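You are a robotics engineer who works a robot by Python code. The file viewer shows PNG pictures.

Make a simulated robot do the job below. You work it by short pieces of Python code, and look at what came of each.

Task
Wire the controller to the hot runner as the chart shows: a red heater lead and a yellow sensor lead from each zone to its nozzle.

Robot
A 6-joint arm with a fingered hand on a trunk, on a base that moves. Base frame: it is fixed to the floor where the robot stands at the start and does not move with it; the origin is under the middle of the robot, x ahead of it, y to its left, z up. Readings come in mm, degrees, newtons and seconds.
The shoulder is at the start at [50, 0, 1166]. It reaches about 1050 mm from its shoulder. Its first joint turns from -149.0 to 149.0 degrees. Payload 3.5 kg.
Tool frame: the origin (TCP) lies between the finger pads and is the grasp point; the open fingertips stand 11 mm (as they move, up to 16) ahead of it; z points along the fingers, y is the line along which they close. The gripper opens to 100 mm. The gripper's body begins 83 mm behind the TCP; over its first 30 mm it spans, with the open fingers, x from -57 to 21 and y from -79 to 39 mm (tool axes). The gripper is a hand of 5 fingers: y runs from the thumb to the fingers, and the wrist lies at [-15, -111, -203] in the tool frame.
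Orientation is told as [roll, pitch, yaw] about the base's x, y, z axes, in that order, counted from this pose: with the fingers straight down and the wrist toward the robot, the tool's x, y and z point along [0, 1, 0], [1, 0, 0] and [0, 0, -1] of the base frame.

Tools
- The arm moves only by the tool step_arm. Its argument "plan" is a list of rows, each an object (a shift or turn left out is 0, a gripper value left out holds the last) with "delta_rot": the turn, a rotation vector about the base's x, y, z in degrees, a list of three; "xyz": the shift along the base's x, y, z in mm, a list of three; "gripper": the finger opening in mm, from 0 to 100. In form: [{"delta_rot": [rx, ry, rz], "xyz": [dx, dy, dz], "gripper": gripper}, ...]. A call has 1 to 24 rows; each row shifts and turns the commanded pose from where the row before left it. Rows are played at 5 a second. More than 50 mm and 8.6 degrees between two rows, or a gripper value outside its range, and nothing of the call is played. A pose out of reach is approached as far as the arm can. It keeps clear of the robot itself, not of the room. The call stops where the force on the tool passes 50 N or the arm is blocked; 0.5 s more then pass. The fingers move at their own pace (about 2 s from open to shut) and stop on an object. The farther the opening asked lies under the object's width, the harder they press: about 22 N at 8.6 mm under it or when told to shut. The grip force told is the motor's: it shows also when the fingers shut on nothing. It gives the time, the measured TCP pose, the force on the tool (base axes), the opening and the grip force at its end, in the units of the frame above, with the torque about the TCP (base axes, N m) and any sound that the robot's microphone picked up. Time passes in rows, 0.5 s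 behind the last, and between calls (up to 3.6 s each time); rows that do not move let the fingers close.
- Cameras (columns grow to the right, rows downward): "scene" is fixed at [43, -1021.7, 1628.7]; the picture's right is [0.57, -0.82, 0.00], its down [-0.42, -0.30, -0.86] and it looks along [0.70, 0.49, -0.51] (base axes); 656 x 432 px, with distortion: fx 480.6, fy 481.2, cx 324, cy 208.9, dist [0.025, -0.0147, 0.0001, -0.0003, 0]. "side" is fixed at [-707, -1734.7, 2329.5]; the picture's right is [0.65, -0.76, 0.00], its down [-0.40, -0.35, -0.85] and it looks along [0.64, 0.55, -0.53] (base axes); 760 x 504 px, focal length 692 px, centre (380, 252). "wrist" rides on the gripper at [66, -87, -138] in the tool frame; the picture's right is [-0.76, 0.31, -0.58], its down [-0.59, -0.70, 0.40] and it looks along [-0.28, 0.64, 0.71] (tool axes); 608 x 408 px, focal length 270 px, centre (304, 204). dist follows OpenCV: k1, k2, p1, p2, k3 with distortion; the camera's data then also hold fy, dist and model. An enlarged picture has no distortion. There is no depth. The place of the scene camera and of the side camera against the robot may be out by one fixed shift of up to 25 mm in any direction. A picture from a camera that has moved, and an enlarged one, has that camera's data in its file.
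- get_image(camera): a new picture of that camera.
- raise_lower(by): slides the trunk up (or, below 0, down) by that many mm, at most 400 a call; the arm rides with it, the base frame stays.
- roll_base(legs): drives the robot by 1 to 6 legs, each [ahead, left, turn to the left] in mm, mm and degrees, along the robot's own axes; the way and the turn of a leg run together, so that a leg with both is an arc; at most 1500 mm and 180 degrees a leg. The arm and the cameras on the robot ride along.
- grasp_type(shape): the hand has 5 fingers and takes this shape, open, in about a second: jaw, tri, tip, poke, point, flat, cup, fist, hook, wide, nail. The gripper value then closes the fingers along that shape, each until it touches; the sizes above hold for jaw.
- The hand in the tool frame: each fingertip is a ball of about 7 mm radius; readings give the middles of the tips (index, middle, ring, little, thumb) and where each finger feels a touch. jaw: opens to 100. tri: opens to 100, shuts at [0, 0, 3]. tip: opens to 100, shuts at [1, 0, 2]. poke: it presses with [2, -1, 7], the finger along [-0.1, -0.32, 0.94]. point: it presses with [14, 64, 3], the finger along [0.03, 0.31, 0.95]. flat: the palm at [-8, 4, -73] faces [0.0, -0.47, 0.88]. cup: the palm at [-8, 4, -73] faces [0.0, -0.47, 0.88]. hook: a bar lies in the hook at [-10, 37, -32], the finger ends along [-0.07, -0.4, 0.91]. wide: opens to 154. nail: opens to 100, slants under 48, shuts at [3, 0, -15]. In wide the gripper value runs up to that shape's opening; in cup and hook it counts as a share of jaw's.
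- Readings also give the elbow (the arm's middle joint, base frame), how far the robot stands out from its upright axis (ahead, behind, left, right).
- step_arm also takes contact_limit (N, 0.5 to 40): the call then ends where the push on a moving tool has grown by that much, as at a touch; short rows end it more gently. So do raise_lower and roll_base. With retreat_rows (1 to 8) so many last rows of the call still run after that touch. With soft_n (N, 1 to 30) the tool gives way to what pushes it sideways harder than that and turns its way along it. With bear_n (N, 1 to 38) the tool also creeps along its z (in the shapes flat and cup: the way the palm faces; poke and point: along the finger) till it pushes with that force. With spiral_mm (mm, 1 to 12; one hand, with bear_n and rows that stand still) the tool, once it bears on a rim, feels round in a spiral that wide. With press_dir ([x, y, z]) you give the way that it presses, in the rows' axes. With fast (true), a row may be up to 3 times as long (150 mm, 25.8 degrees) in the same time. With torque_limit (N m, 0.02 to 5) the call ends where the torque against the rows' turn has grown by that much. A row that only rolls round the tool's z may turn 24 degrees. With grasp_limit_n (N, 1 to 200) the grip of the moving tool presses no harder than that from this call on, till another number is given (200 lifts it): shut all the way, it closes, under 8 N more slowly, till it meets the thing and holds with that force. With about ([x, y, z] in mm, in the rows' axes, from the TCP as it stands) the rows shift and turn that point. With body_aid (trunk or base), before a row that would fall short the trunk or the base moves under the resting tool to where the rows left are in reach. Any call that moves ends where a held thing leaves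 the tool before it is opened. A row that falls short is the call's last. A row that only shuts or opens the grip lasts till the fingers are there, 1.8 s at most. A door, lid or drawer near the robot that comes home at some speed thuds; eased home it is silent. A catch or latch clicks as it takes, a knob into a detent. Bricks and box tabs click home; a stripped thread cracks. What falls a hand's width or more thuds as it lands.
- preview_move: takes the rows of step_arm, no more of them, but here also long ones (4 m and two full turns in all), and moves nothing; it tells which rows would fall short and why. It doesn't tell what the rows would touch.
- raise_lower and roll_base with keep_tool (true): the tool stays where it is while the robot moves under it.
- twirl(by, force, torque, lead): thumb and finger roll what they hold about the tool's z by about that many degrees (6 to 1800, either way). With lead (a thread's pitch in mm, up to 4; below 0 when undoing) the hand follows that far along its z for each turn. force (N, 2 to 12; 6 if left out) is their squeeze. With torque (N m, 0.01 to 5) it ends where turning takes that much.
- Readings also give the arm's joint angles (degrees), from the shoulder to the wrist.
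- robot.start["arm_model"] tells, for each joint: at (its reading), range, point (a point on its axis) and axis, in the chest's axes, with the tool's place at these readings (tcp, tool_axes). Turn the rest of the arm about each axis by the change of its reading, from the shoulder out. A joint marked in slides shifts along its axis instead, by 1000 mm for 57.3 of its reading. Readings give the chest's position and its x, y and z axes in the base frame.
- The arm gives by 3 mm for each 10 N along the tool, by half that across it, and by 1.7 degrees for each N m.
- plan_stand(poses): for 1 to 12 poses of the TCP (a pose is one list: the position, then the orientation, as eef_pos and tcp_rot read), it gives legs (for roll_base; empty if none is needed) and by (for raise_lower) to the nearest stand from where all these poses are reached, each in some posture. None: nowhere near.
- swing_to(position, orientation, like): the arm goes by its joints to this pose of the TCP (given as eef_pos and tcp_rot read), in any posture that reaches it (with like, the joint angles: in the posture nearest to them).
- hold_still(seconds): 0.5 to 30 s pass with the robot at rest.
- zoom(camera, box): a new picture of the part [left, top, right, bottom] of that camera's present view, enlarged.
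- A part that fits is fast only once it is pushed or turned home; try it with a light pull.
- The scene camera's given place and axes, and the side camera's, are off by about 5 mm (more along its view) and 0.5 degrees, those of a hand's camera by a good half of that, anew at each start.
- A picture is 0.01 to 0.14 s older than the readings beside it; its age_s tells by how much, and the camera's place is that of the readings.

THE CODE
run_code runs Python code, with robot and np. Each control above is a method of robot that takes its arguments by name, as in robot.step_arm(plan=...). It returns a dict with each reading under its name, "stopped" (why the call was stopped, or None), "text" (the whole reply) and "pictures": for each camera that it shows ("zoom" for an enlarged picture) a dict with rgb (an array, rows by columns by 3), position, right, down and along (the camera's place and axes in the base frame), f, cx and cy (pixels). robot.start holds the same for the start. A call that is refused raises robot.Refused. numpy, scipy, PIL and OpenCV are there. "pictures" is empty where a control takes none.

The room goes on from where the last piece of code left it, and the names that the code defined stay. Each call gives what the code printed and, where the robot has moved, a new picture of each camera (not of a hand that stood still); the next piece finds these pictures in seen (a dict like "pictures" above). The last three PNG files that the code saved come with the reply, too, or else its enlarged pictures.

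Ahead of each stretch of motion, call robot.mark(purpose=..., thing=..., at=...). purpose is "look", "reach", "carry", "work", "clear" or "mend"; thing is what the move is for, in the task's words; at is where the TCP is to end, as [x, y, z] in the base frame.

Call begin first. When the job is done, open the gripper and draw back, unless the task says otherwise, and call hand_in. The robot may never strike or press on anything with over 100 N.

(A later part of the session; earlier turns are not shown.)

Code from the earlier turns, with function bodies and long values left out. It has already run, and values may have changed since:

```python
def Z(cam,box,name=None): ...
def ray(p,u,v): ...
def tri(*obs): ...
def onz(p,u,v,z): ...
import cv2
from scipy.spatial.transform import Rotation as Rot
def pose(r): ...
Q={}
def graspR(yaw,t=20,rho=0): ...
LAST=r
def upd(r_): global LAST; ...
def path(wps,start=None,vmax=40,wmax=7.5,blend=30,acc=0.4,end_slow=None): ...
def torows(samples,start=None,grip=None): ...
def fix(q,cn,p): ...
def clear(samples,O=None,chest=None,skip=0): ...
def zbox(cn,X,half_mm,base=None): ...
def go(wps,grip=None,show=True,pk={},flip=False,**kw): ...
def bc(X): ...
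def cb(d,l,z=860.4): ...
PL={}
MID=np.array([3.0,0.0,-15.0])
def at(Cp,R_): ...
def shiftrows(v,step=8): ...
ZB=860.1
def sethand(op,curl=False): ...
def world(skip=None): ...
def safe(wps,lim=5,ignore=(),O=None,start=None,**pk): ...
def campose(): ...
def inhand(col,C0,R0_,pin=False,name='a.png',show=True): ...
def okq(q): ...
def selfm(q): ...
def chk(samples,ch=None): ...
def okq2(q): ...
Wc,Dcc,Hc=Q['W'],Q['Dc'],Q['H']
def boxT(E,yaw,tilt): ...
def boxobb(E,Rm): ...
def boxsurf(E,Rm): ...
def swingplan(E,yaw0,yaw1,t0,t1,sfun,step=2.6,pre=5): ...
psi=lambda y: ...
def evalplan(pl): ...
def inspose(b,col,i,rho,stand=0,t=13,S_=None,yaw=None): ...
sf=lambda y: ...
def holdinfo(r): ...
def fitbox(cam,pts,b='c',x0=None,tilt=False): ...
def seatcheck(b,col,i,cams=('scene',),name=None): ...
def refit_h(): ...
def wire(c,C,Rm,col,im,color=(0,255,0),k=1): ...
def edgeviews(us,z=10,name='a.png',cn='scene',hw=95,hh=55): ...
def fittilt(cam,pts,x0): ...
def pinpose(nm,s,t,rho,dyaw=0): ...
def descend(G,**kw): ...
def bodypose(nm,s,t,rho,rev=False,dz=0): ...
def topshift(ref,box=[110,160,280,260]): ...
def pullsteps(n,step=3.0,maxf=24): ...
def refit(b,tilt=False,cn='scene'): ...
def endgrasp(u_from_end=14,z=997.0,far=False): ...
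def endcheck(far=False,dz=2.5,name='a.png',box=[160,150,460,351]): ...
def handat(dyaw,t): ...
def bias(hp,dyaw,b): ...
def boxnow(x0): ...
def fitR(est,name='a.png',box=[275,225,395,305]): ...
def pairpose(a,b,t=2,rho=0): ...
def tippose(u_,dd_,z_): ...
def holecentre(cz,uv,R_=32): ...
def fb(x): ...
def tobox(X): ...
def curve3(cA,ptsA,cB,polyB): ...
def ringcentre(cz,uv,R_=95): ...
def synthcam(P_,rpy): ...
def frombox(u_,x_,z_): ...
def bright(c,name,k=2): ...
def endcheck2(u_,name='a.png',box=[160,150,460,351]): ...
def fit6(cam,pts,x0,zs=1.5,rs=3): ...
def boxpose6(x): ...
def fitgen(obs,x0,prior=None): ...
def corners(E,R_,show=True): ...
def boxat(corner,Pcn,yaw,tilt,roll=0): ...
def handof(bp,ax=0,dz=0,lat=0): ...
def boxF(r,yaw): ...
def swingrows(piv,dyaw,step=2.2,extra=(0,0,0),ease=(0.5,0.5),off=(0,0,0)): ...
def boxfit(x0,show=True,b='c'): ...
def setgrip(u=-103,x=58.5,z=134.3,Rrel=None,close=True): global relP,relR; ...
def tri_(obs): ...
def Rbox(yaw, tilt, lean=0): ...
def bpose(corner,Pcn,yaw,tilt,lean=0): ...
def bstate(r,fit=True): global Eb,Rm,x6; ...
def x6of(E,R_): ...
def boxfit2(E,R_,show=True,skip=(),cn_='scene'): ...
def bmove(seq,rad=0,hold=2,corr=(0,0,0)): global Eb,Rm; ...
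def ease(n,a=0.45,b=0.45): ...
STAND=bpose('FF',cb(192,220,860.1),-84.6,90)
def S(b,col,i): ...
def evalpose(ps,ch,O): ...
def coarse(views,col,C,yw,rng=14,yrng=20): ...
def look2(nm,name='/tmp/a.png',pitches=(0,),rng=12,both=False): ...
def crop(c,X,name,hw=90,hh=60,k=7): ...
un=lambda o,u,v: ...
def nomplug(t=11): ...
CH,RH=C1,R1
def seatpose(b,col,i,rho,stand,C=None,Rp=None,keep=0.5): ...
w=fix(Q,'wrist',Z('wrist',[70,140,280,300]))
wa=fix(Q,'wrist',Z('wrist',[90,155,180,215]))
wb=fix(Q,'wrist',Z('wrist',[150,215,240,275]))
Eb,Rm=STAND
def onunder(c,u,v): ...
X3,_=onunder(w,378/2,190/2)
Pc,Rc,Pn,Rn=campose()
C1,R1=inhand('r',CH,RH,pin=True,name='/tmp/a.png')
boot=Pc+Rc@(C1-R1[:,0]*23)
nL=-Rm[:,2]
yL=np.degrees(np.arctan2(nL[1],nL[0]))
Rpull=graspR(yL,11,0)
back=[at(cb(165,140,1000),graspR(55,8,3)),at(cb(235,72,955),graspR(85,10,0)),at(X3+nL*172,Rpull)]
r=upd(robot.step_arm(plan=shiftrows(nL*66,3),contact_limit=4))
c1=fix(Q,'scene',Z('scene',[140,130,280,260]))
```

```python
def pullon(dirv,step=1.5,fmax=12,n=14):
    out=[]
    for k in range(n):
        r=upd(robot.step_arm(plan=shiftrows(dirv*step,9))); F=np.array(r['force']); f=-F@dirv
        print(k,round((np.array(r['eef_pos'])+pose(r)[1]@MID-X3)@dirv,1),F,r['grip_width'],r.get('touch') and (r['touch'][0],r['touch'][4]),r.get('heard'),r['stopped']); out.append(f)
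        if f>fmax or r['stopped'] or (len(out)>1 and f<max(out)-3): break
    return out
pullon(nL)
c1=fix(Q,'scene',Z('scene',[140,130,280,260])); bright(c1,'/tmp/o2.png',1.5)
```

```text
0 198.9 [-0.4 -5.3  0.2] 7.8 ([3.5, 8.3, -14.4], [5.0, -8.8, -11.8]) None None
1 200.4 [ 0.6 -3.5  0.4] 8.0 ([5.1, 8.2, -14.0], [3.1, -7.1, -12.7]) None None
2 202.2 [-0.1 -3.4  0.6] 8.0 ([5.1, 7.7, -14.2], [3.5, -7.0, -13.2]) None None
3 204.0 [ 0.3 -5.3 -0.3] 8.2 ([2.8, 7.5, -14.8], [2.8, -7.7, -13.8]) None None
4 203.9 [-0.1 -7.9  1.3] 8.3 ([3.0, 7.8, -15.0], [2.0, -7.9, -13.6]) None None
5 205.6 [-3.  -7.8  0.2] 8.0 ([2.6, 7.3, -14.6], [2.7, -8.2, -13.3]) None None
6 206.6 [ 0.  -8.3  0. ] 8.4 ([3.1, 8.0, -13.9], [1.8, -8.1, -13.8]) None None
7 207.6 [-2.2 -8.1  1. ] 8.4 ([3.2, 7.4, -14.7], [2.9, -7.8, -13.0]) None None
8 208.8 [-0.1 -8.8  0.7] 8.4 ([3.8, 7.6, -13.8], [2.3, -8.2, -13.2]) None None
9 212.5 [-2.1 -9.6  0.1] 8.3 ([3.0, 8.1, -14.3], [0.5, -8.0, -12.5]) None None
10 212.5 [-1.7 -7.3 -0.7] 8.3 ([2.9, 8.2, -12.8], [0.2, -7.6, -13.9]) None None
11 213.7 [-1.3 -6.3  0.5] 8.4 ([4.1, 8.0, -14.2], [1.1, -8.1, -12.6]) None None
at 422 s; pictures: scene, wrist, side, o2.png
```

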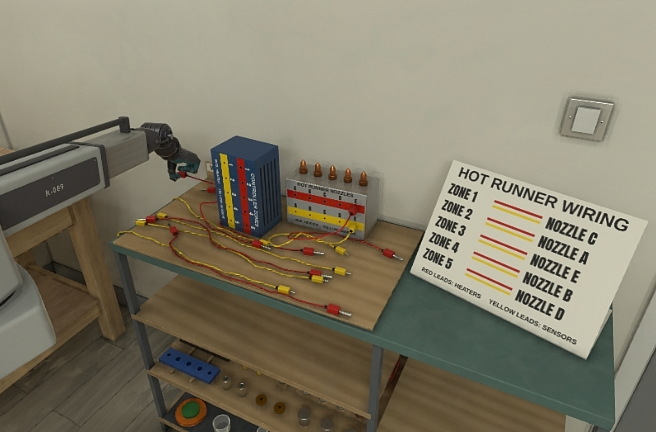

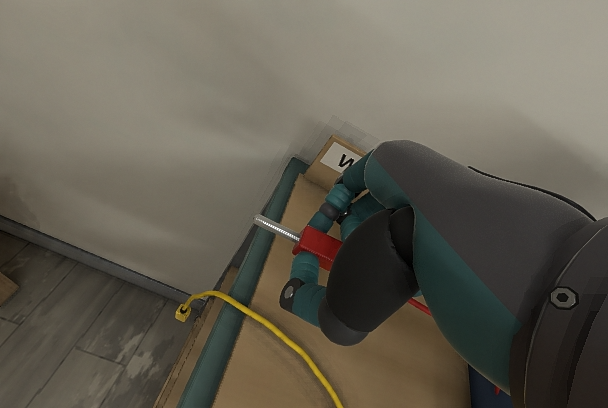

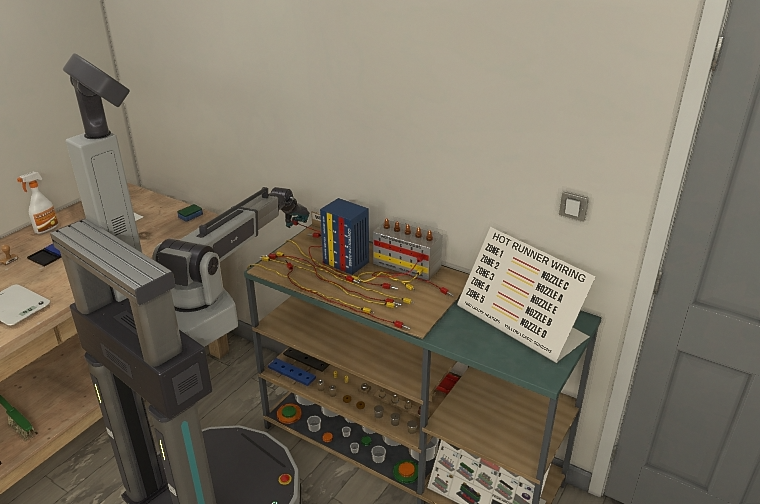

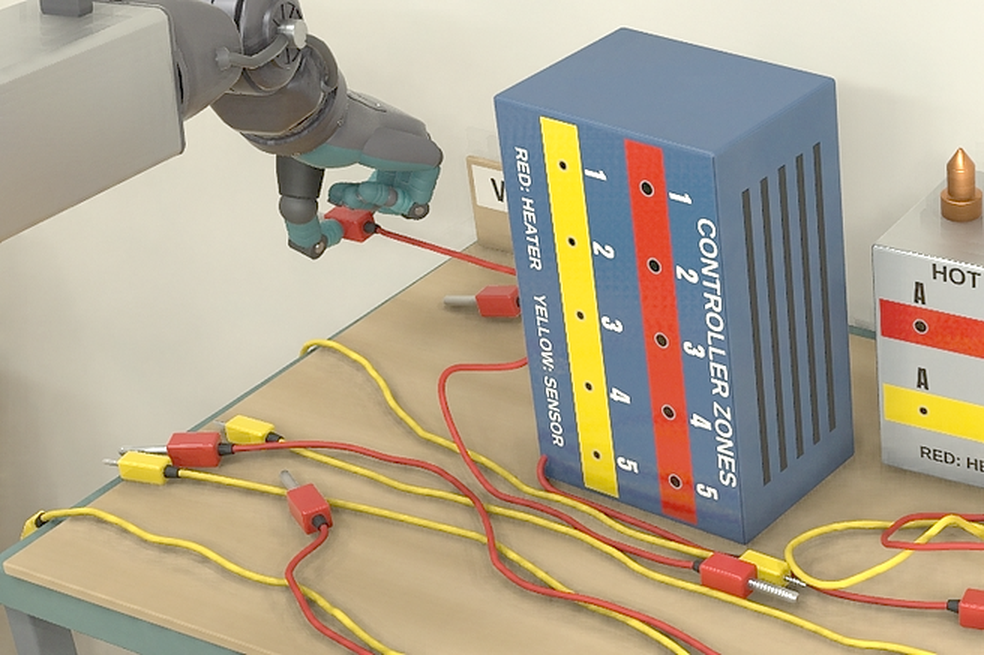

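```python
Pn,Rn=pose(LAST)
Xd=X3+nL*186; Xd[2]=ZB+13.5
dn=[(Pn-nL*10,Rn),at(Xd+[0,0,20],graspR(yL,4,0)),at(Xd,graspR(yL,2,0))]
safe(dn,O=world('Lr3'),ignore=('board',))
robot.mark(purpose='mend',thing='red heater lead',at=[float(x) for x in dn[-1][0]])
r=go(dn,show=False,pk=dict(vmax=16,blend=8)); holdinfo(r)
r=upd(robot.step_arm(plan=[{'gripper':27},{}])); holdinfo(r)
Pc,Rc,Pn,Rn=campose()
wz=fix(Q,'wrist',Z('wrist',[215,175,395,295])); bright(wz,'/tmp/o1.png',1.6)
cs=fix(Q,'scene',zbox('scene',Xd,20)); os_=crop(cs,Xd-nL*15,'/tmp/o2.png',130,80,4); print(os_)
w=fix(Q,'wrist',Z('wrist',[400,270,608,408])); bright(w,'/tmp/o3.png',1.2)
```

```text
rows 4 [] {'board': (6.3, 2, 3), 'Lr4p': (12.5, 2, 3)}
[893.4, 83.6, 859.1] [2.0, 0.2, 5.4] F [-0.5, 0.1, -1.0] M [0.01, 0.03, -0.01] 18.3 [[3.1, 7.3, -14.4], None, None, None, [2.2, -8.4, -13.4]] None None
[893.6, 83.9, 858.6] [2.0, 0.2, 5.4] F [-0.5, -0.7, 0.0] M [-0.01, -0.01, 0.01] 0.1 [None, None, None, None, None] None None
(218, 145, 4)
at 426 s; pictures: scene, wrist, side, o1.png, o2.png, o3.png
```

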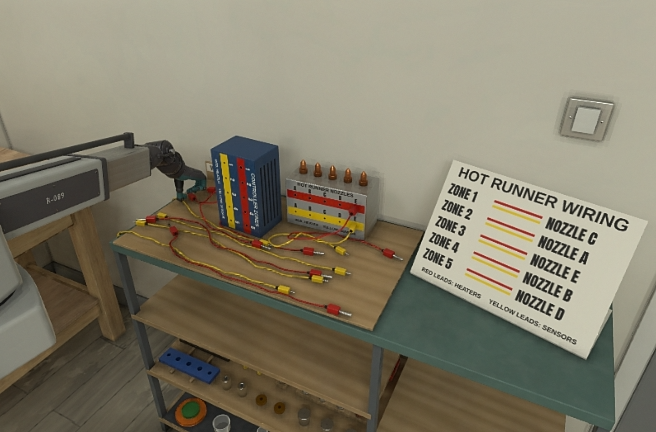

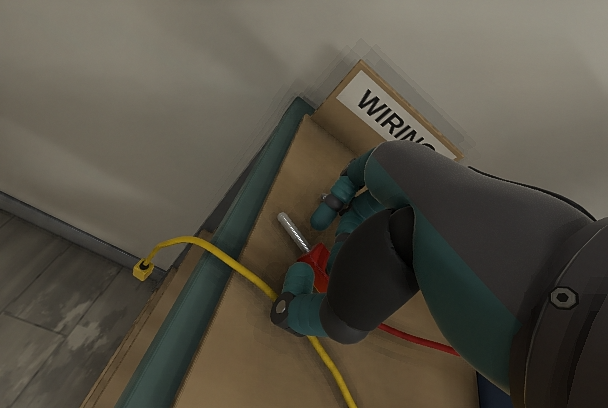

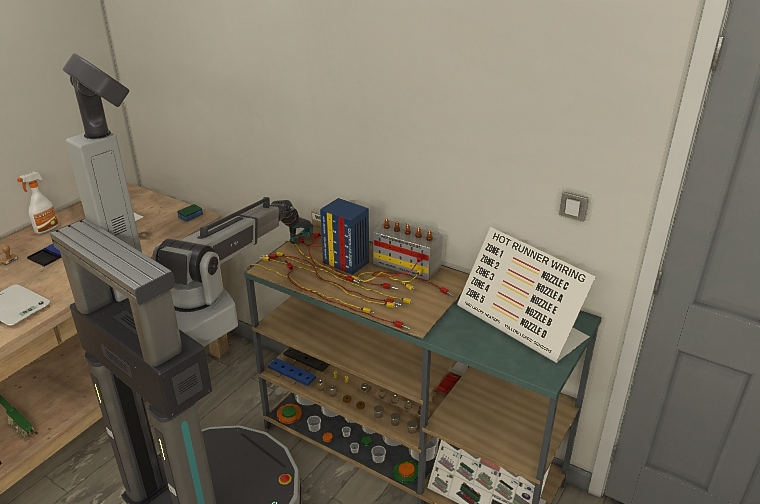

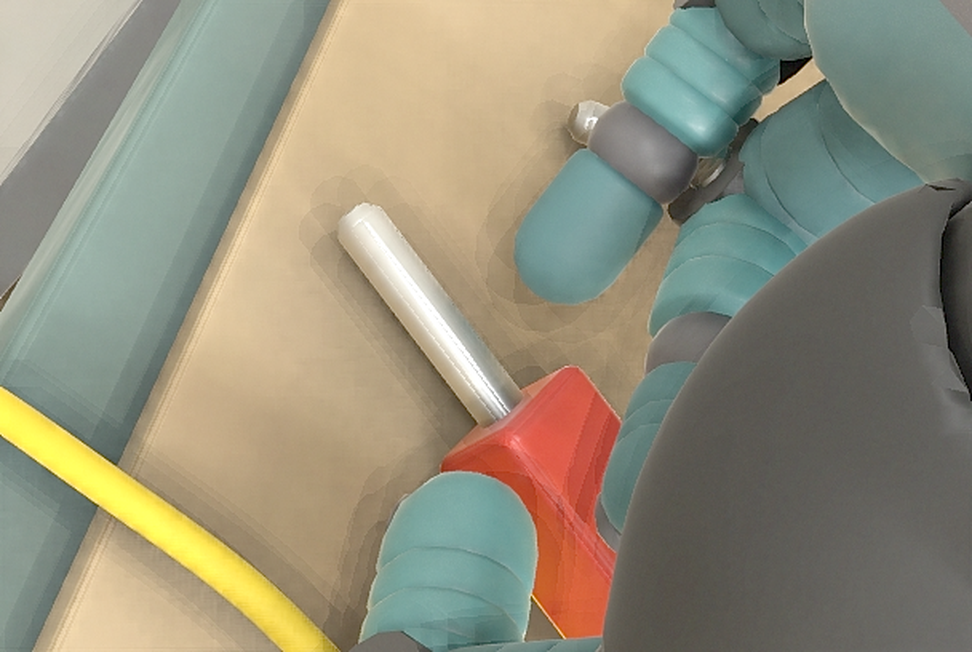

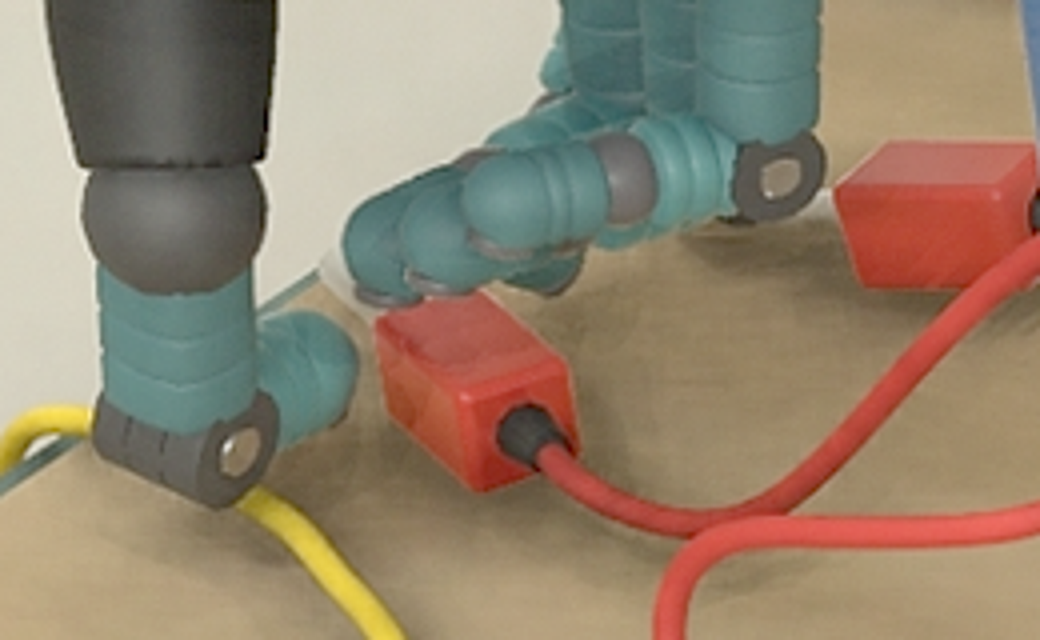

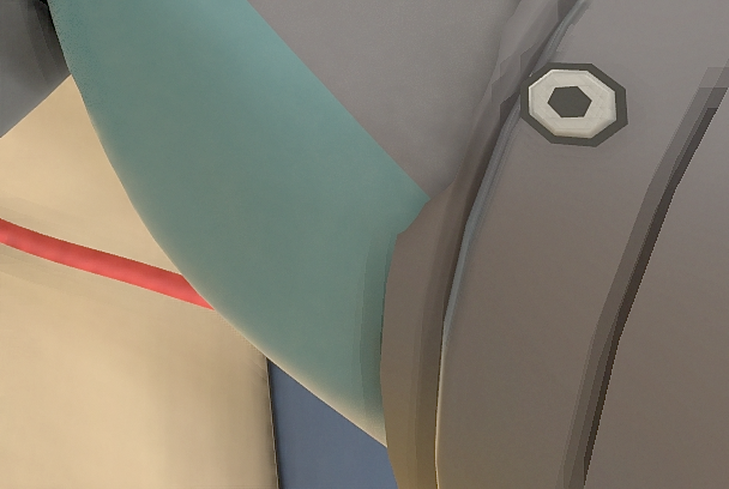

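```python
tp=onz(wz,355/1.6,218/1.6,868.1); p2=onz(wz,500/1.6,408/1.6,868.1); a=(tp-p2)/np.linalg.norm(tp-p2); PL['Lr3']=(tp-a*42,np.degrees(np.arctan2(a[1],a[0]))); print(PL['Lr3'])
C,yw,Rp=look2('Lr3',rng=4); PL['Lr3']=(C,yw)
G=bodypose('Lr3',-21,8,0,dz=0.2); sethand(27); print(chk([G]),{k:v for k,v in clear([G],world()).items() if v[0]<12})
```

```text
(array([889.7,  69.4, 868.1]), np.float64(73.52259664790624))
Lr3 was [889.7  69.4] 73.5 now [889.7  68.9 868. ] pitch,yaw,roll [ 0.1 73.6 -0.1] [(159, 35)] 9.2
[] {'board': (1.6, 0, 3), 'Lr3': (7.7, 0, 3), 'Lr3b': (9.7, 0, 0)}
at 426 s; pictures: a.png
```

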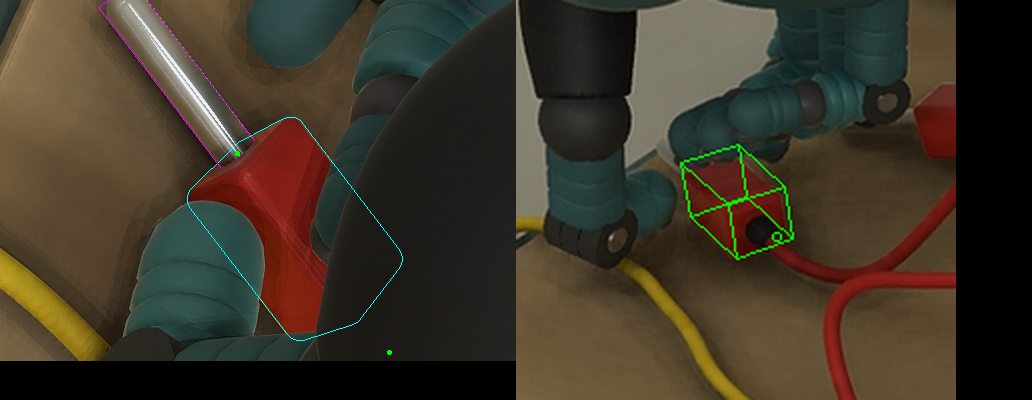

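```python
Pc,Rc,Pn,Rn=campose(); mid=(0.5*(Pc+G[0])+[0,0,2],Rot.from_matrix([Rc,G[1]]).mean().as_matrix())
sm=path([mid,G],start=(Pc,Rc),vmax=14,blend=3); print(len(sm),{k:v for k,v in clear(sm,world()).items() if v[0]<8})
r=upd(robot.step_arm(plan=torows(sm,start=(Pc,Rc)))); holdinfo(r); Pc,Rc,Pn,Rn=campose(); d=G[0]-Pc; print(d)
rows=([{'xyz':[float(x) for x in d]}] if np.abs(d).max()>1.2 else [])+[{'gripper':0},{}]
r=upd(robot.step_arm(plan=rows,grasp_limit_n=200)); holdinfo(r); print(r['grip_width'],r['fingertips'])
wz=fix(Q,'wrist',Z('wrist',[215,175,395,295])); bright(wz,'/tmp/o1.png',1.6)
cs=fix(Q,'scene',zbox('scene',Xd,20)); os_=crop(cs,Xd-nL*15,'/tmp/o2.png',130,80,4)
```

```text
5 {'board': (1.6, 4, 3), 'Lr3': (4.6, 0, 0), 'Lr3b': (7.9, 3, 5)}
[882.8, 47.1, 853.6] [8.1, -0.2, -16.5] F [-0.1, -0.3, -0.5] M [0.0, 0.03, 0.0] 0.2 [None, None, None, None, None] None None
[-0.2  1.3 -0.5]
[882.4, 48.8, 853.7] [7.9, -0.3, -16.5] F [-0.7, -0.3, 0.2] M [0.01, 0.03, 0.01] 10.2 [[6.5, 2.5, -15.3], None, None, None, [4.8, -5.3, -14.7]] None None
0.1 [[7.9, 6.1, -16.1], [-8.5, -16.0, -40.5], [-23.1, -19.1, -47.5], [-31.4, -17.9, -56.6], [1.6, -9.5, -15.8]]
at 430 s; pictures: scene, wrist, side, o1.png, o2.png
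```

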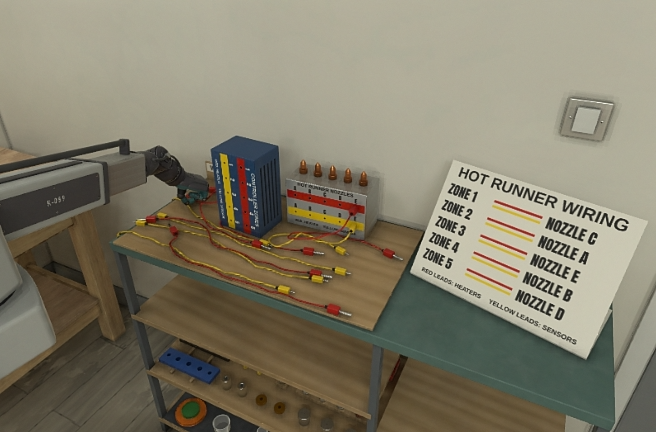

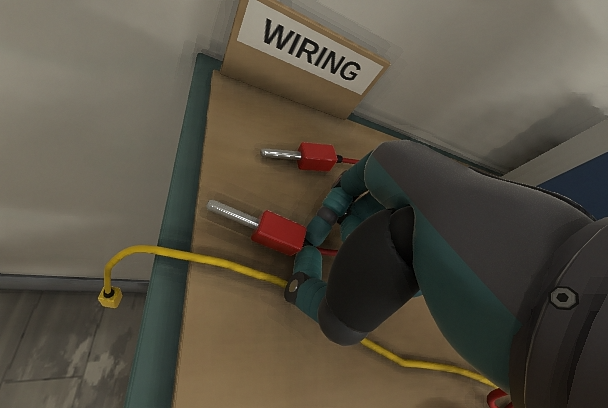

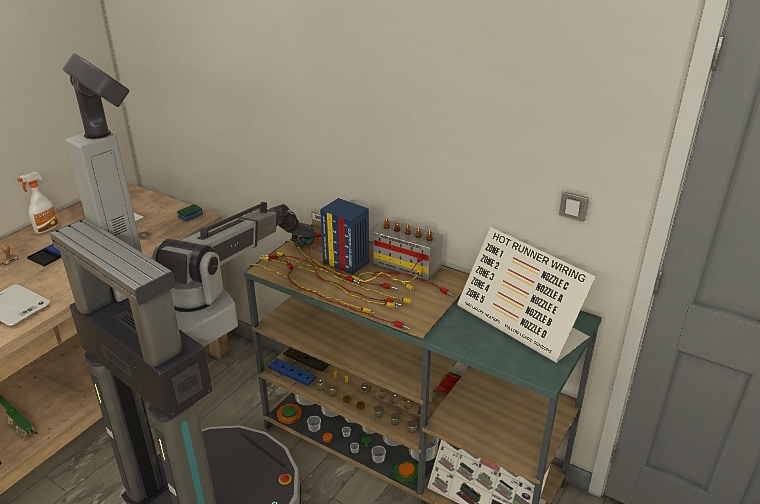

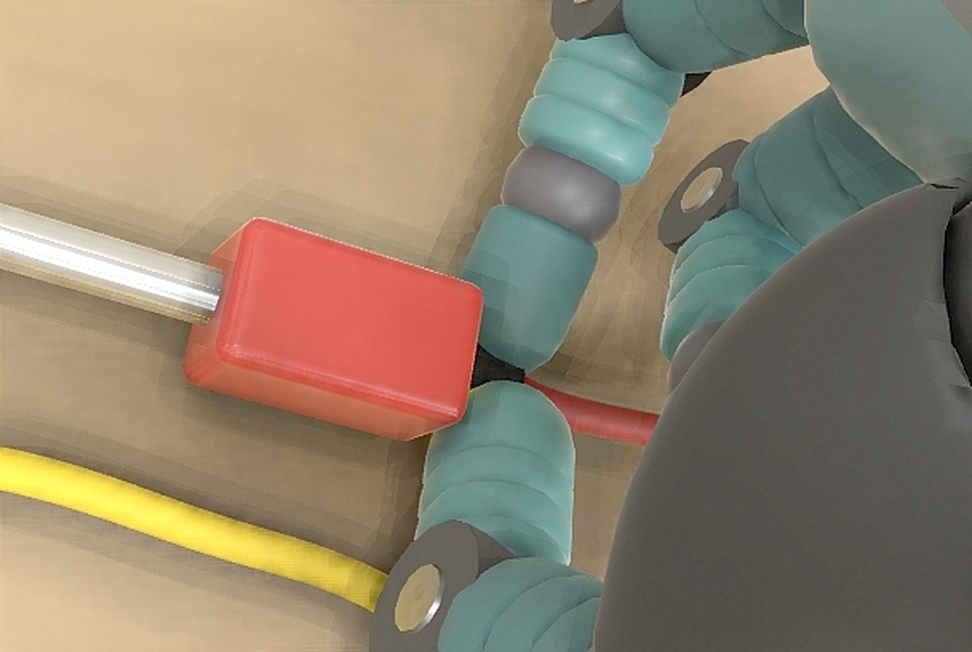

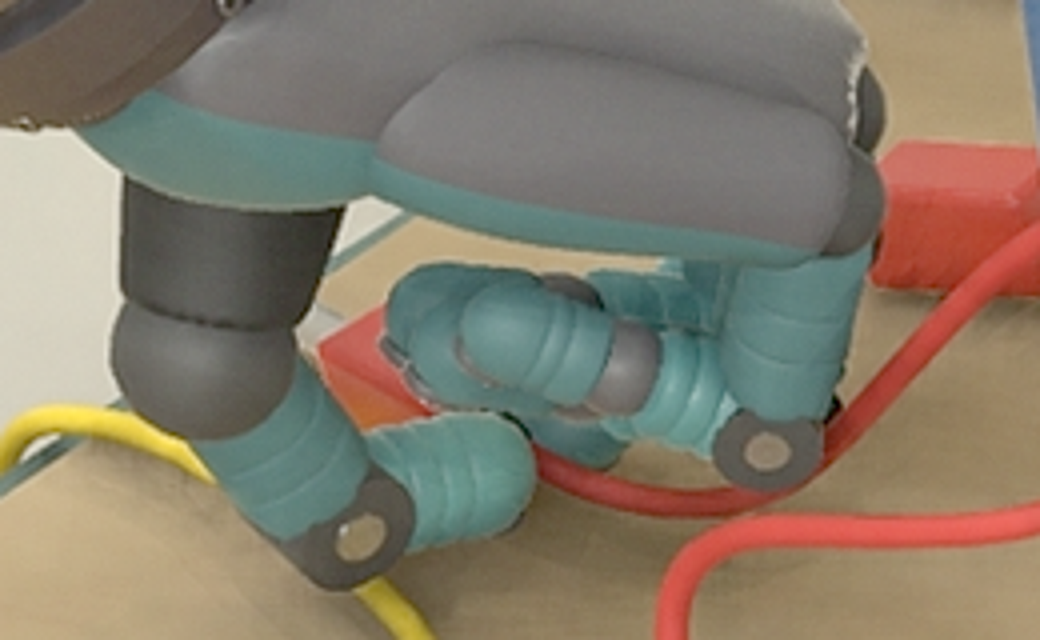

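```python
Pn,Rn=pose(LAST); dv=np.array([*nL[:2],-0.08]); dv/=np.linalg.norm(dv); Rpull=graspR(yL,3.5,0)
up=[(Pn+[2,0,22],Rn),at(X3+dv*160,Rpull)]
sethand(0,True); safe(up,O=world('Lr3'),ignore=('board',))
r=go(up,show=False,pk=dict(vmax=20,blend=10)); holdinfo(r)
r=upd(robot.step_arm(plan=shiftrows(dv*45,3),contact_limit=5)); holdinfo(r)
def pullon(dirv,step=1.5,fmax=12,n=14):
    out=[]
    for k in range(n):
        r=upd(robot.step_arm(plan=shiftrows(dirv*step,9))); F=np.array(r['force']); f=-F@dirv; ft=r['fingertips']
        print(k,round((np.array(r['eef_pos'])+pose(r)[1]@MID-X3)@dirv,1),round(f,1),F,'tips',ft[0],ft[4],r['grasp_force'],r.get('heard'),r['stopped']); out.append(f)
        if f>fmax or r['stopped'] or (len(out)>1 and f<max(out)-5): break
    return out
pullon(dv,2,20,10)
wz=fix(Q,'wrist',Z('wrist',[215,175,395,295])); bright(wz,'/tmp/o1.png',1.3)
c1=fix(Q,'scene',Z('scene',[140,130,280,260])); bright(c1,'/tmp/o2.png',1.5)
```

```text
rows 6 [] {}
[897.8, 53.0, 905.5] [3.3, 0.1, 5.2] F [0.1, -0.6, 1.0] M [0.0, 0.01, -0.04] 10.9 [[3.5, 1.5, -14.9], None, None, None, [3.0, -3.8, -15.6]] None None
[895.4, 77.3, 904.6] [3.3, 0.1, 5.6] F [0.0, -1.5, -0.6] M [0.0, 0.01, -0.02] 18.3 [[4.5, 1.1, -15.3], None, None, None, [1.7, -5.1, -13.5]] stopped in row 11: the force on the tool changed by as much as was asked; the commanded pose now lies on the row's line, as far along as the tool got None
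0 185.9 4.1 [-0.2 -4.   1.5] tips [5.2, 5.0, -16.9] [-0.2, -8.5, -14.8] 22.1 None None
1 186.1 4.7 [ 0.2 -4.6  1.2] tips [4.3, 3.0, -18.3] [-0.2, -8.5, -14.8] 22.2 None None
2 188.5 9.0 [-0.3 -9.   1.1] tips [4.3, 3.0, -18.3] [-1.3, -9.3, -15.1] 22.2 None None
3 189.4 11.4 [ -0.3 -11.4   1.4] tips [4.3, 3.0, -18.3] [-1.3, -9.3, -15.1] 22.1 None None
4 191.0 13.5 [  0.7 -13.4   1.2] tips [4.3, 3.0, -18.3] [-1.3, -9.3, -15.1] 21.6 None None
5 192.3 16.1 [  0.5 -16.    2.5] tips [4.3, 3.0, -18.3] [-1.3, -9.3, -15.1] 22.5 None None
6 192.7 18.8 [  0.4 -18.7   2.4] tips [4.3, 3.0, -18.3] [-1.3, -9.3, -15.1] 22.3 None None
7 194.8 20.1 [  0.8 -20.    2.8] tips [4.3, 3.0, -18.3] [-1.3, -9.3, -15.1] 22.0 None None
at 441 s; pictures: scene, wrist, side, o1.png, o2.png
```

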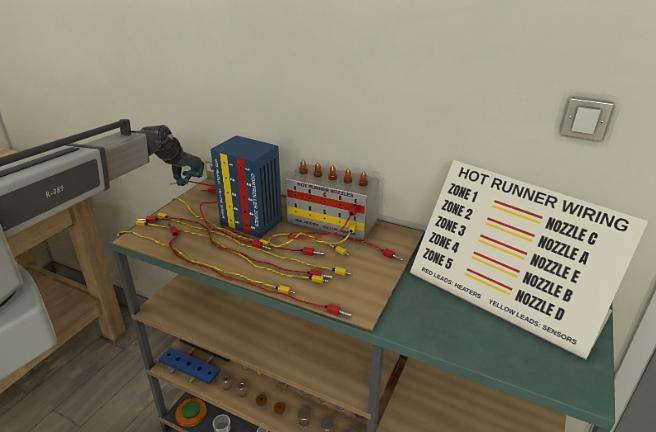

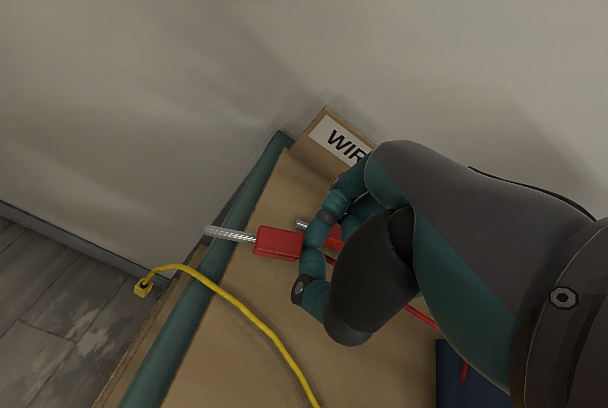

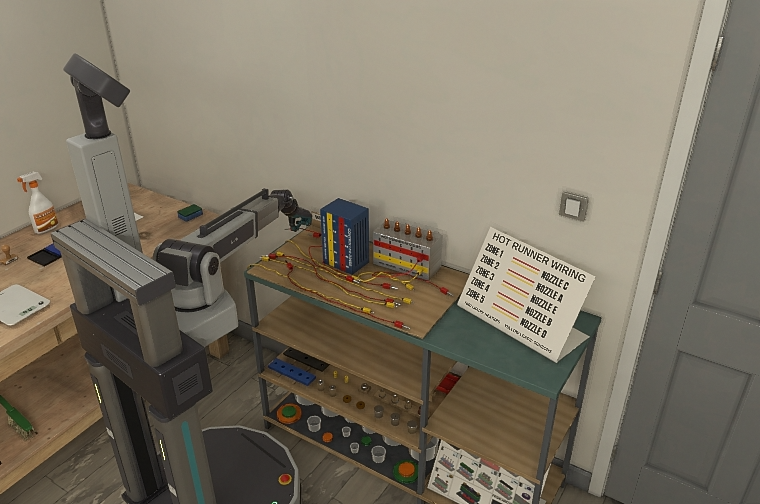

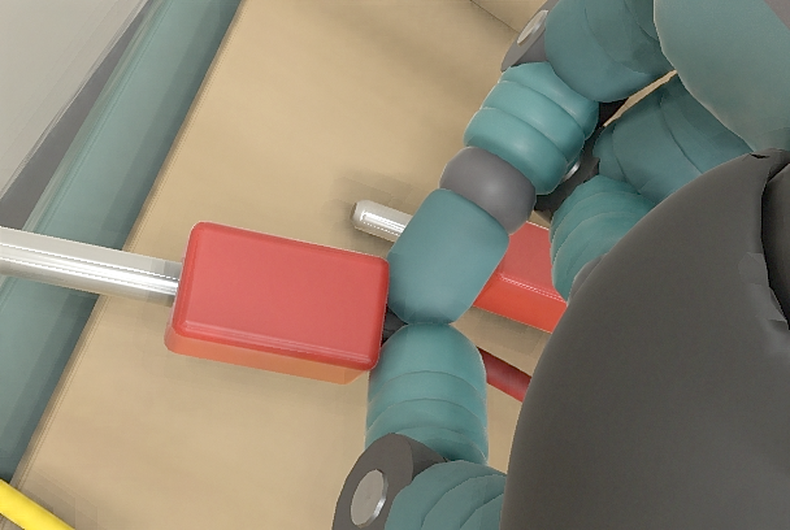

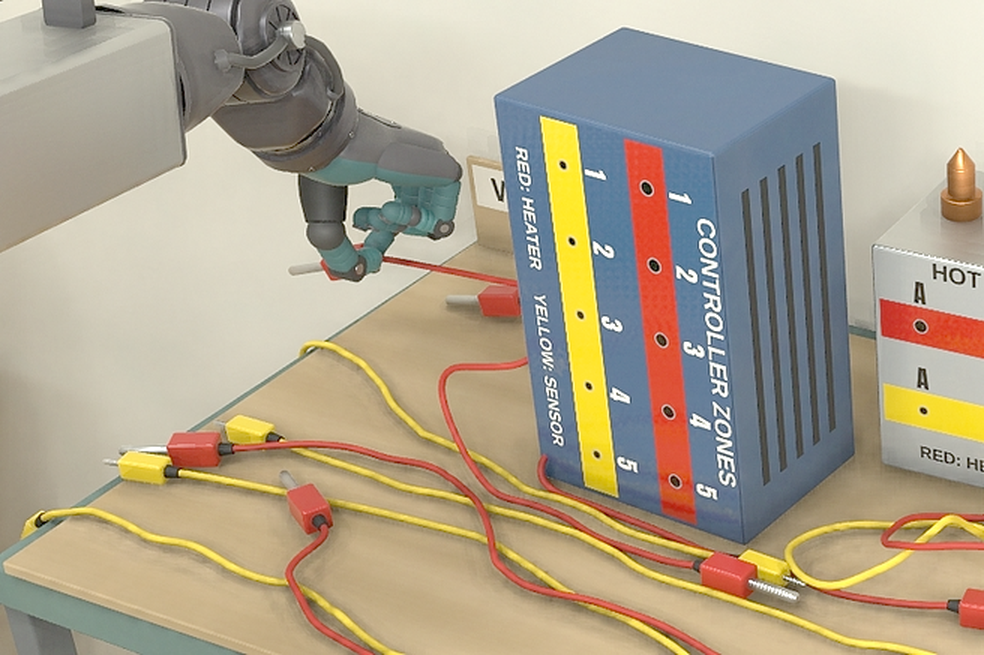

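```python
ref=np.asarray(Z('scene',[190,125,330,255])['rgb']).astype(float).mean(2)
def boxshift():
    cur=np.asarray(Z('scene',[190,125,330,255])['rgb']).astype(float).mean(2); out=[]
    for (x0,y0,x1,y1) in [(170,40,290,130),(190,260,290,350),(400,160,600,300)]:
        t=ref[y0:y1,x0:x1].astype(np.float32); sc=cv2.matchTemplate(cur[max(y0-20,0):y1+20,x0-20:x1+20].astype(np.float32),t,cv2.TM_CCOEFF_NORMED); j,k=np.unravel_index(sc.argmax(),sc.shape); out.append((k-20,j-20))
    return out
for it in range(4):
    o=pullon(dv,2,31,2); sh=boxshift(); print(sh)
    if o[-1]>31 or o[-1]<15 or max(abs(v) for s in sh for v in s)>=3: break
c1=fix(Q,'scene',Z('scene',[140,130,280,260])); bright(c1,'/tmp/o2.png',1.5)
```

```text
0 194.3 20.8 [  1.  -20.7   2.5] tips [4.3, 3.0, -18.3] [-1.3, -9.3, -15.1] 21.4 None None
1 196.0 24.9 [ -0.2 -24.9   2.7] tips [4.3, 3.0, -18.3] [-1.3, -9.3, -15.1] 22.2 None None
[(np.int64(0), np.int64(0)), (np.int64(0), np.int64(0)), (np.int64(0), np.int64(0))]
0 196.9 27.3 [  1.8 -27.1   2.6] tips [4.3, 3.0, -18.3] [-1.3, -9.3, -15.1] 22.0 None None
1 199.1 29.5 [  1.7 -29.4   2.6] tips [4.3, 3.0, -18.3] [-1.3, -9.3, -15.1] 21.8 None None
[(np.int64(-1), np.int64(0)), (np.int64(0), np.int64(0)), (np.int64(0), np.int64(0))]
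0 209.0 0.7 [-0.2 -0.7  0.7] tips [5.8, 0.4, -18.5] [-3.8, -1.2, -17.9] 21.8 None None
1 213.0 0.2 [ 0.1 -0.2  0. ] tips [5.2, 1.0, -17.8] [-2.9, -3.0, -18.2] 22.3 None None
[(np.int64(-1), np.int64(0)), (np.int64(-1), np.int64(0)), (np.int64(0), np.int64(0))]
at 447 s; pictures: scene, wrist, side, o2.png
```

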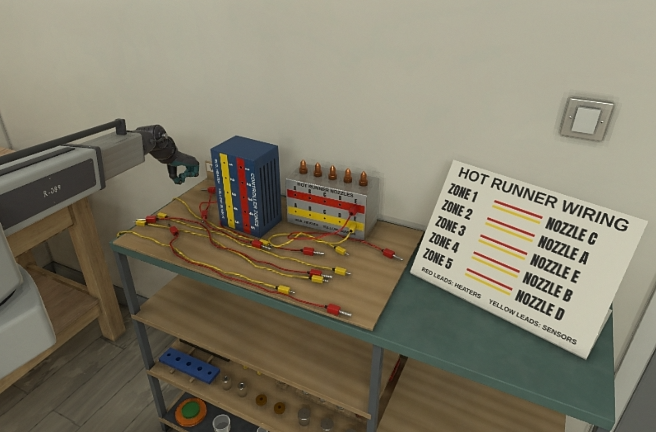

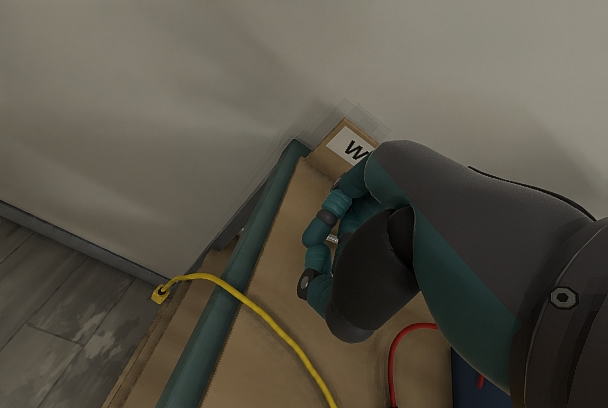

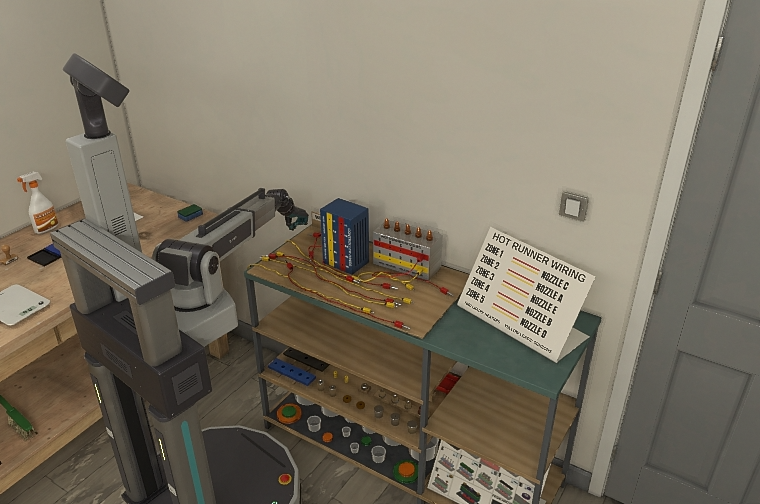

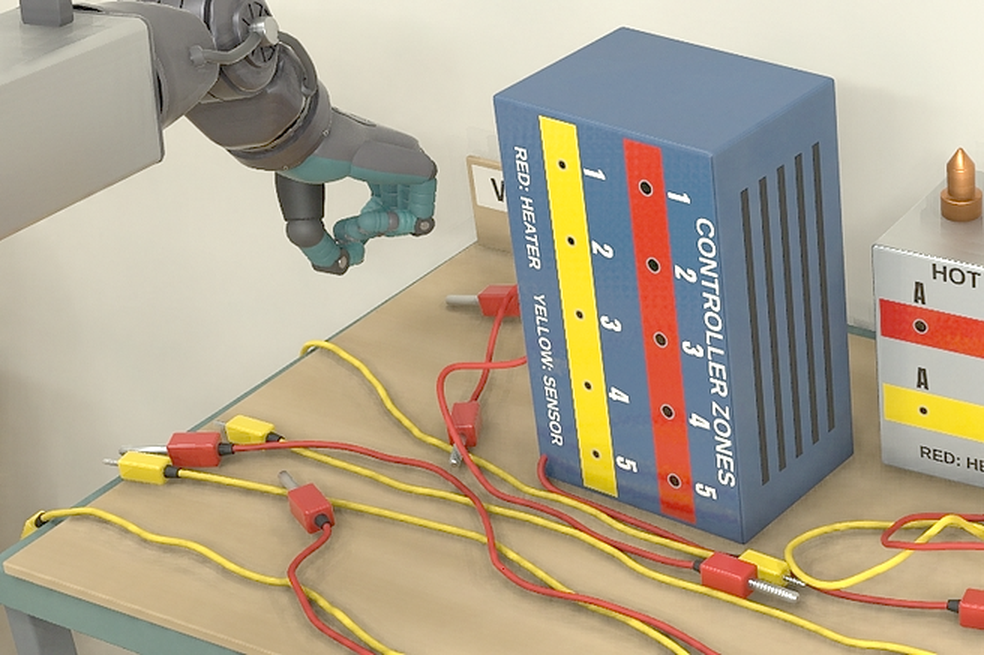

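```python
cs=fix(Q,'scene',Z('scene',[190,180,260,245])); bright(cs,'/tmp/o1.png',2)
cd=fix(Q,'side',Z('side',[290,220,350,280])); bright(cd,'/tmp/o2.png',1.6)
wn=fix(Q,'wrist',Z('wrist',[380,300,540,408])); bright(wn,'/tmp/o3.png',1.6)
```

```text
at 447 s; pictures: o1.png, o2.png, o3.png
```

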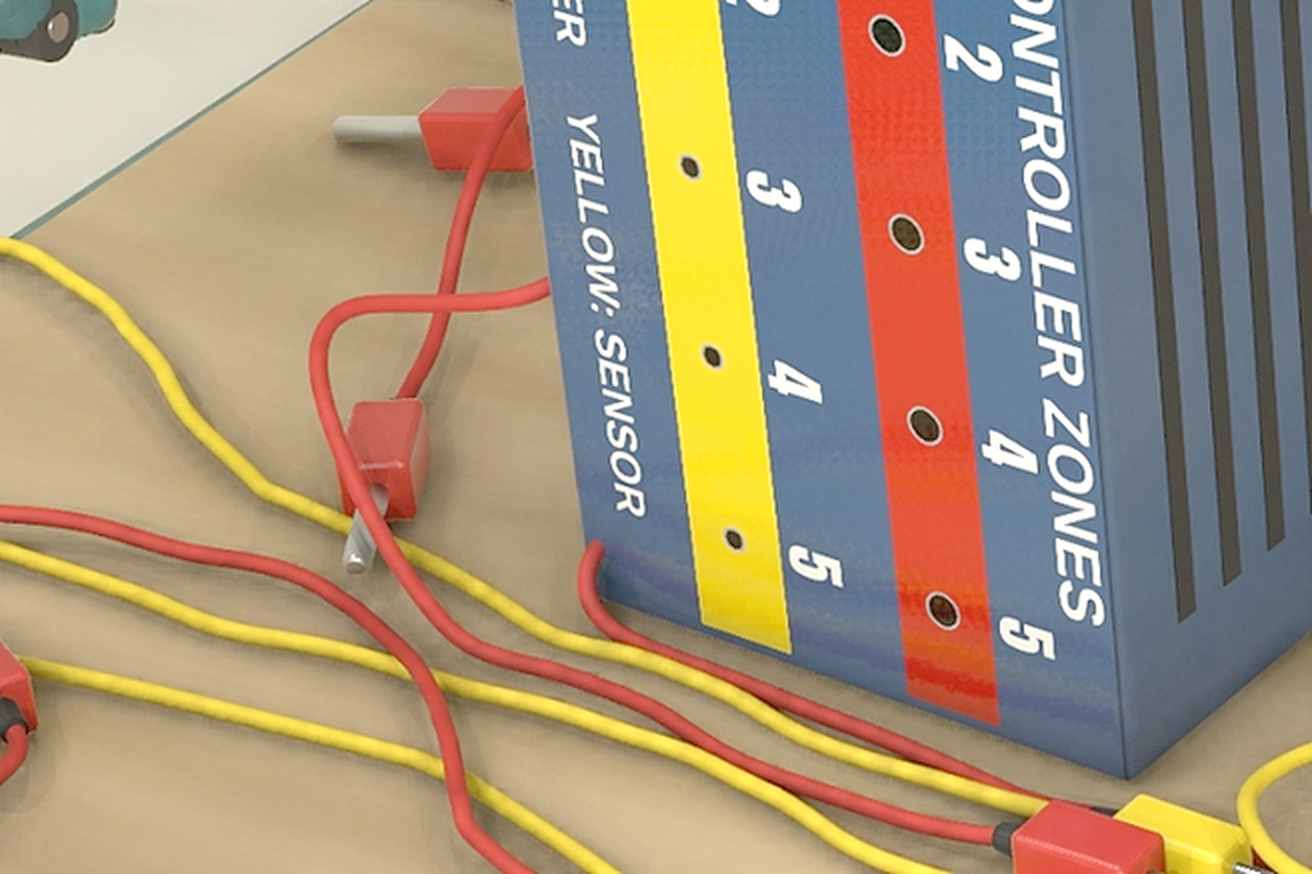

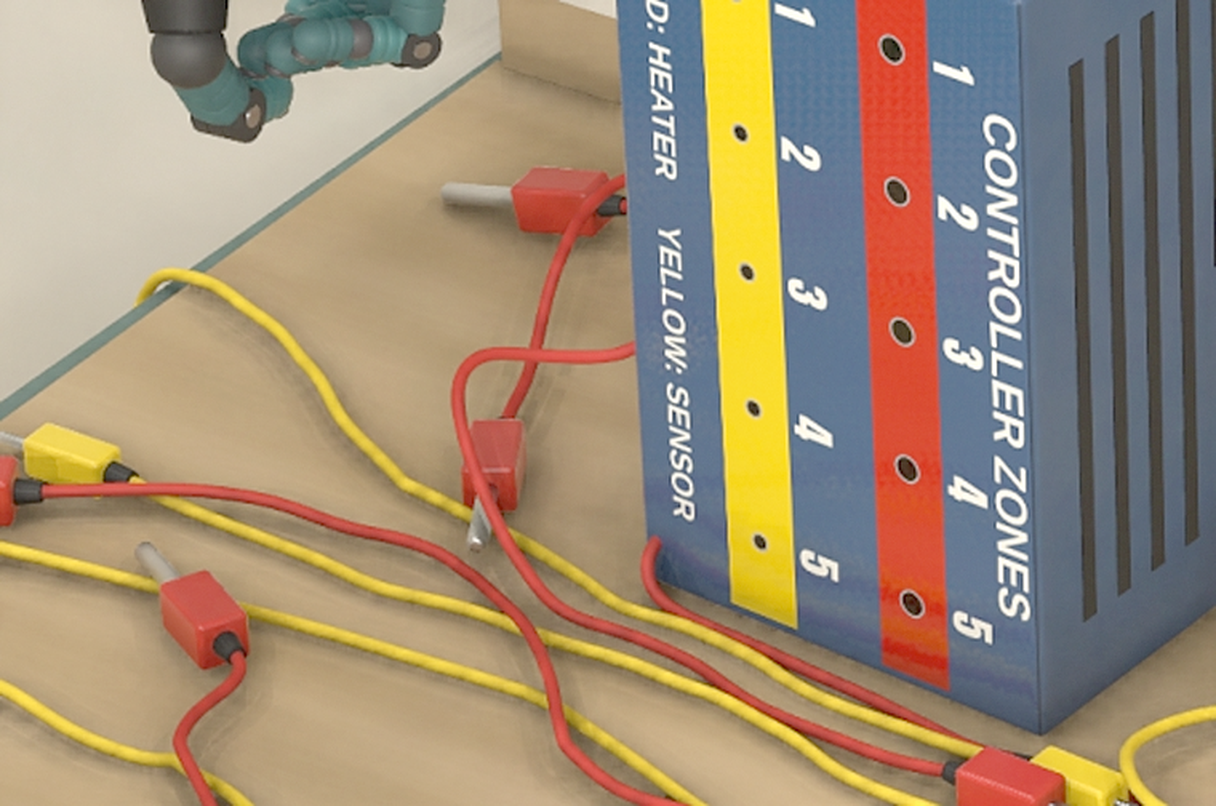

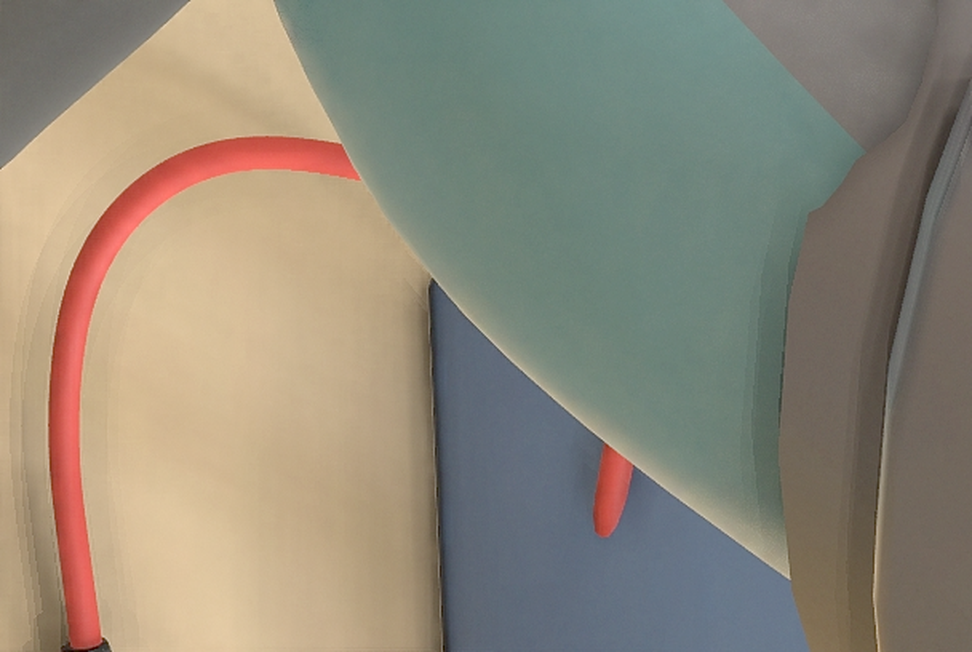

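```python
E2,R2=boxfit2(*STAND); 
Eb,Rm=STAND
print('left exit now',onunder(wn,603/1.6,533/1.6)[1], 'base edge',onunder(wn,435/1.6,400/1.6)[1],onunder(wn,431/1.6,283/1.6)[1])
def curvetri(cA,ptsA,cB,polyB):
    polyB=np.array(polyB,float); t=np.r_[0,np.cumsum(np.linalg.norm(np.diff(polyB,axis=0),axis=1))]; tt=np.arange(0,t[-1],0.5); PB=np.stack([np.interp(tt,t,polyB[:,i]) for i in (0,1)],1)
    for p in ptsA:
        rs=[tri((cA,*p),(cB,*q)) for q in PB[::2]]; j=int(np.argmin([r_[1][0]+1e-6 for r_ in rs])); X=rs[j][0]; b=tobox(X); print(p,'s,x,z',np.round([Wc/2-b[0],b[1],b[2]],1),rs[j][1],j,len(rs))
curvetri(cs,np.array([(548,288),(510,298),(450,303),(390,303),(345,312),(320,345),(322,400),(350,480)])/2,w,np.array([(690,503),(683,540),(660,590),(600,665),(540,735),(480,795),(455,815)])/2)
print('r4 right')
curvetri(cs,np.array([(597,545),(588,570),(592,605),(615,630),(660,655)])/2,w,np.array([(690,608),(705,628),(730,638),(765,620),(830,565),(900,508)])/2)
```

```text
fit [0.4 1.1 0.1 0.1 0.1 0.1] n 10 err 0.7 yaw,tilt [-84.5  90.1] lean -0.0
{'FF': ([193.0, 219.0], np.float64(0.1)), 'BF': ([301.0, 225.0], np.float64(0.0)), 'FN': ([193.0, 220.0], np.float64(238.3)), 'BN': ([302.0, 225.0], np.float64(238.2))}
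left exit now [25.3 75. ] base edge [-0.2 92.6] [ -0.1 110.9]
[274. 144.] s,x,z [ 37.6  51.3 -48.8] [0.0, 0.0] 133 199
[255. 149.] s,x,z [ 36.2  45.4 -54.8] [0.0, 0.0] 162 199
[225.  151.5] s,x,z [ 36.1  37.7 -65.2] [0.2, 0.2] 198 199
[195.  151.5] s,x,z [ 39.1  32.8 -75.1] [3.7, 3.7] 198 199
[172.5 156. ] s,x,z [ 40.3  28.7 -81.8] [7.2, 7.2] 198 199
[160.  172.5] s,x,z [ 37.7  25.2 -83. ] [11.7, 11.7] 198 199
[161. 200.] s,x,z [ 31.1  23.  -77.9] [16.7, 16.7] 198 199
[175. 240.] s,x,z [ 20.3  21.8 -66.3] [22.5, 22.5] 198 199
r4 right
[298.5 272.5] s,x,z [ 15.9  49.8 -18.5] [32.7, 32.7] 12 134
[294. 285.] s,x,z [ 13.7  47.9 -18.1] [35.6, 35.6] 12 134
[296.  302.5] s,x,z [  9.6  47.  -15. ] [39.0, 39.0] 9 134
[307.5 315. ] s,x,z [ 6.1 47.8 -8.8] [40.4, 40.4] 11 134
[330.  327.5] s,x,z [ 1.5 50.9  0.9] [40.9, 40.9] 11 134
at 447 s; pictures: 1044_zoom.png
```

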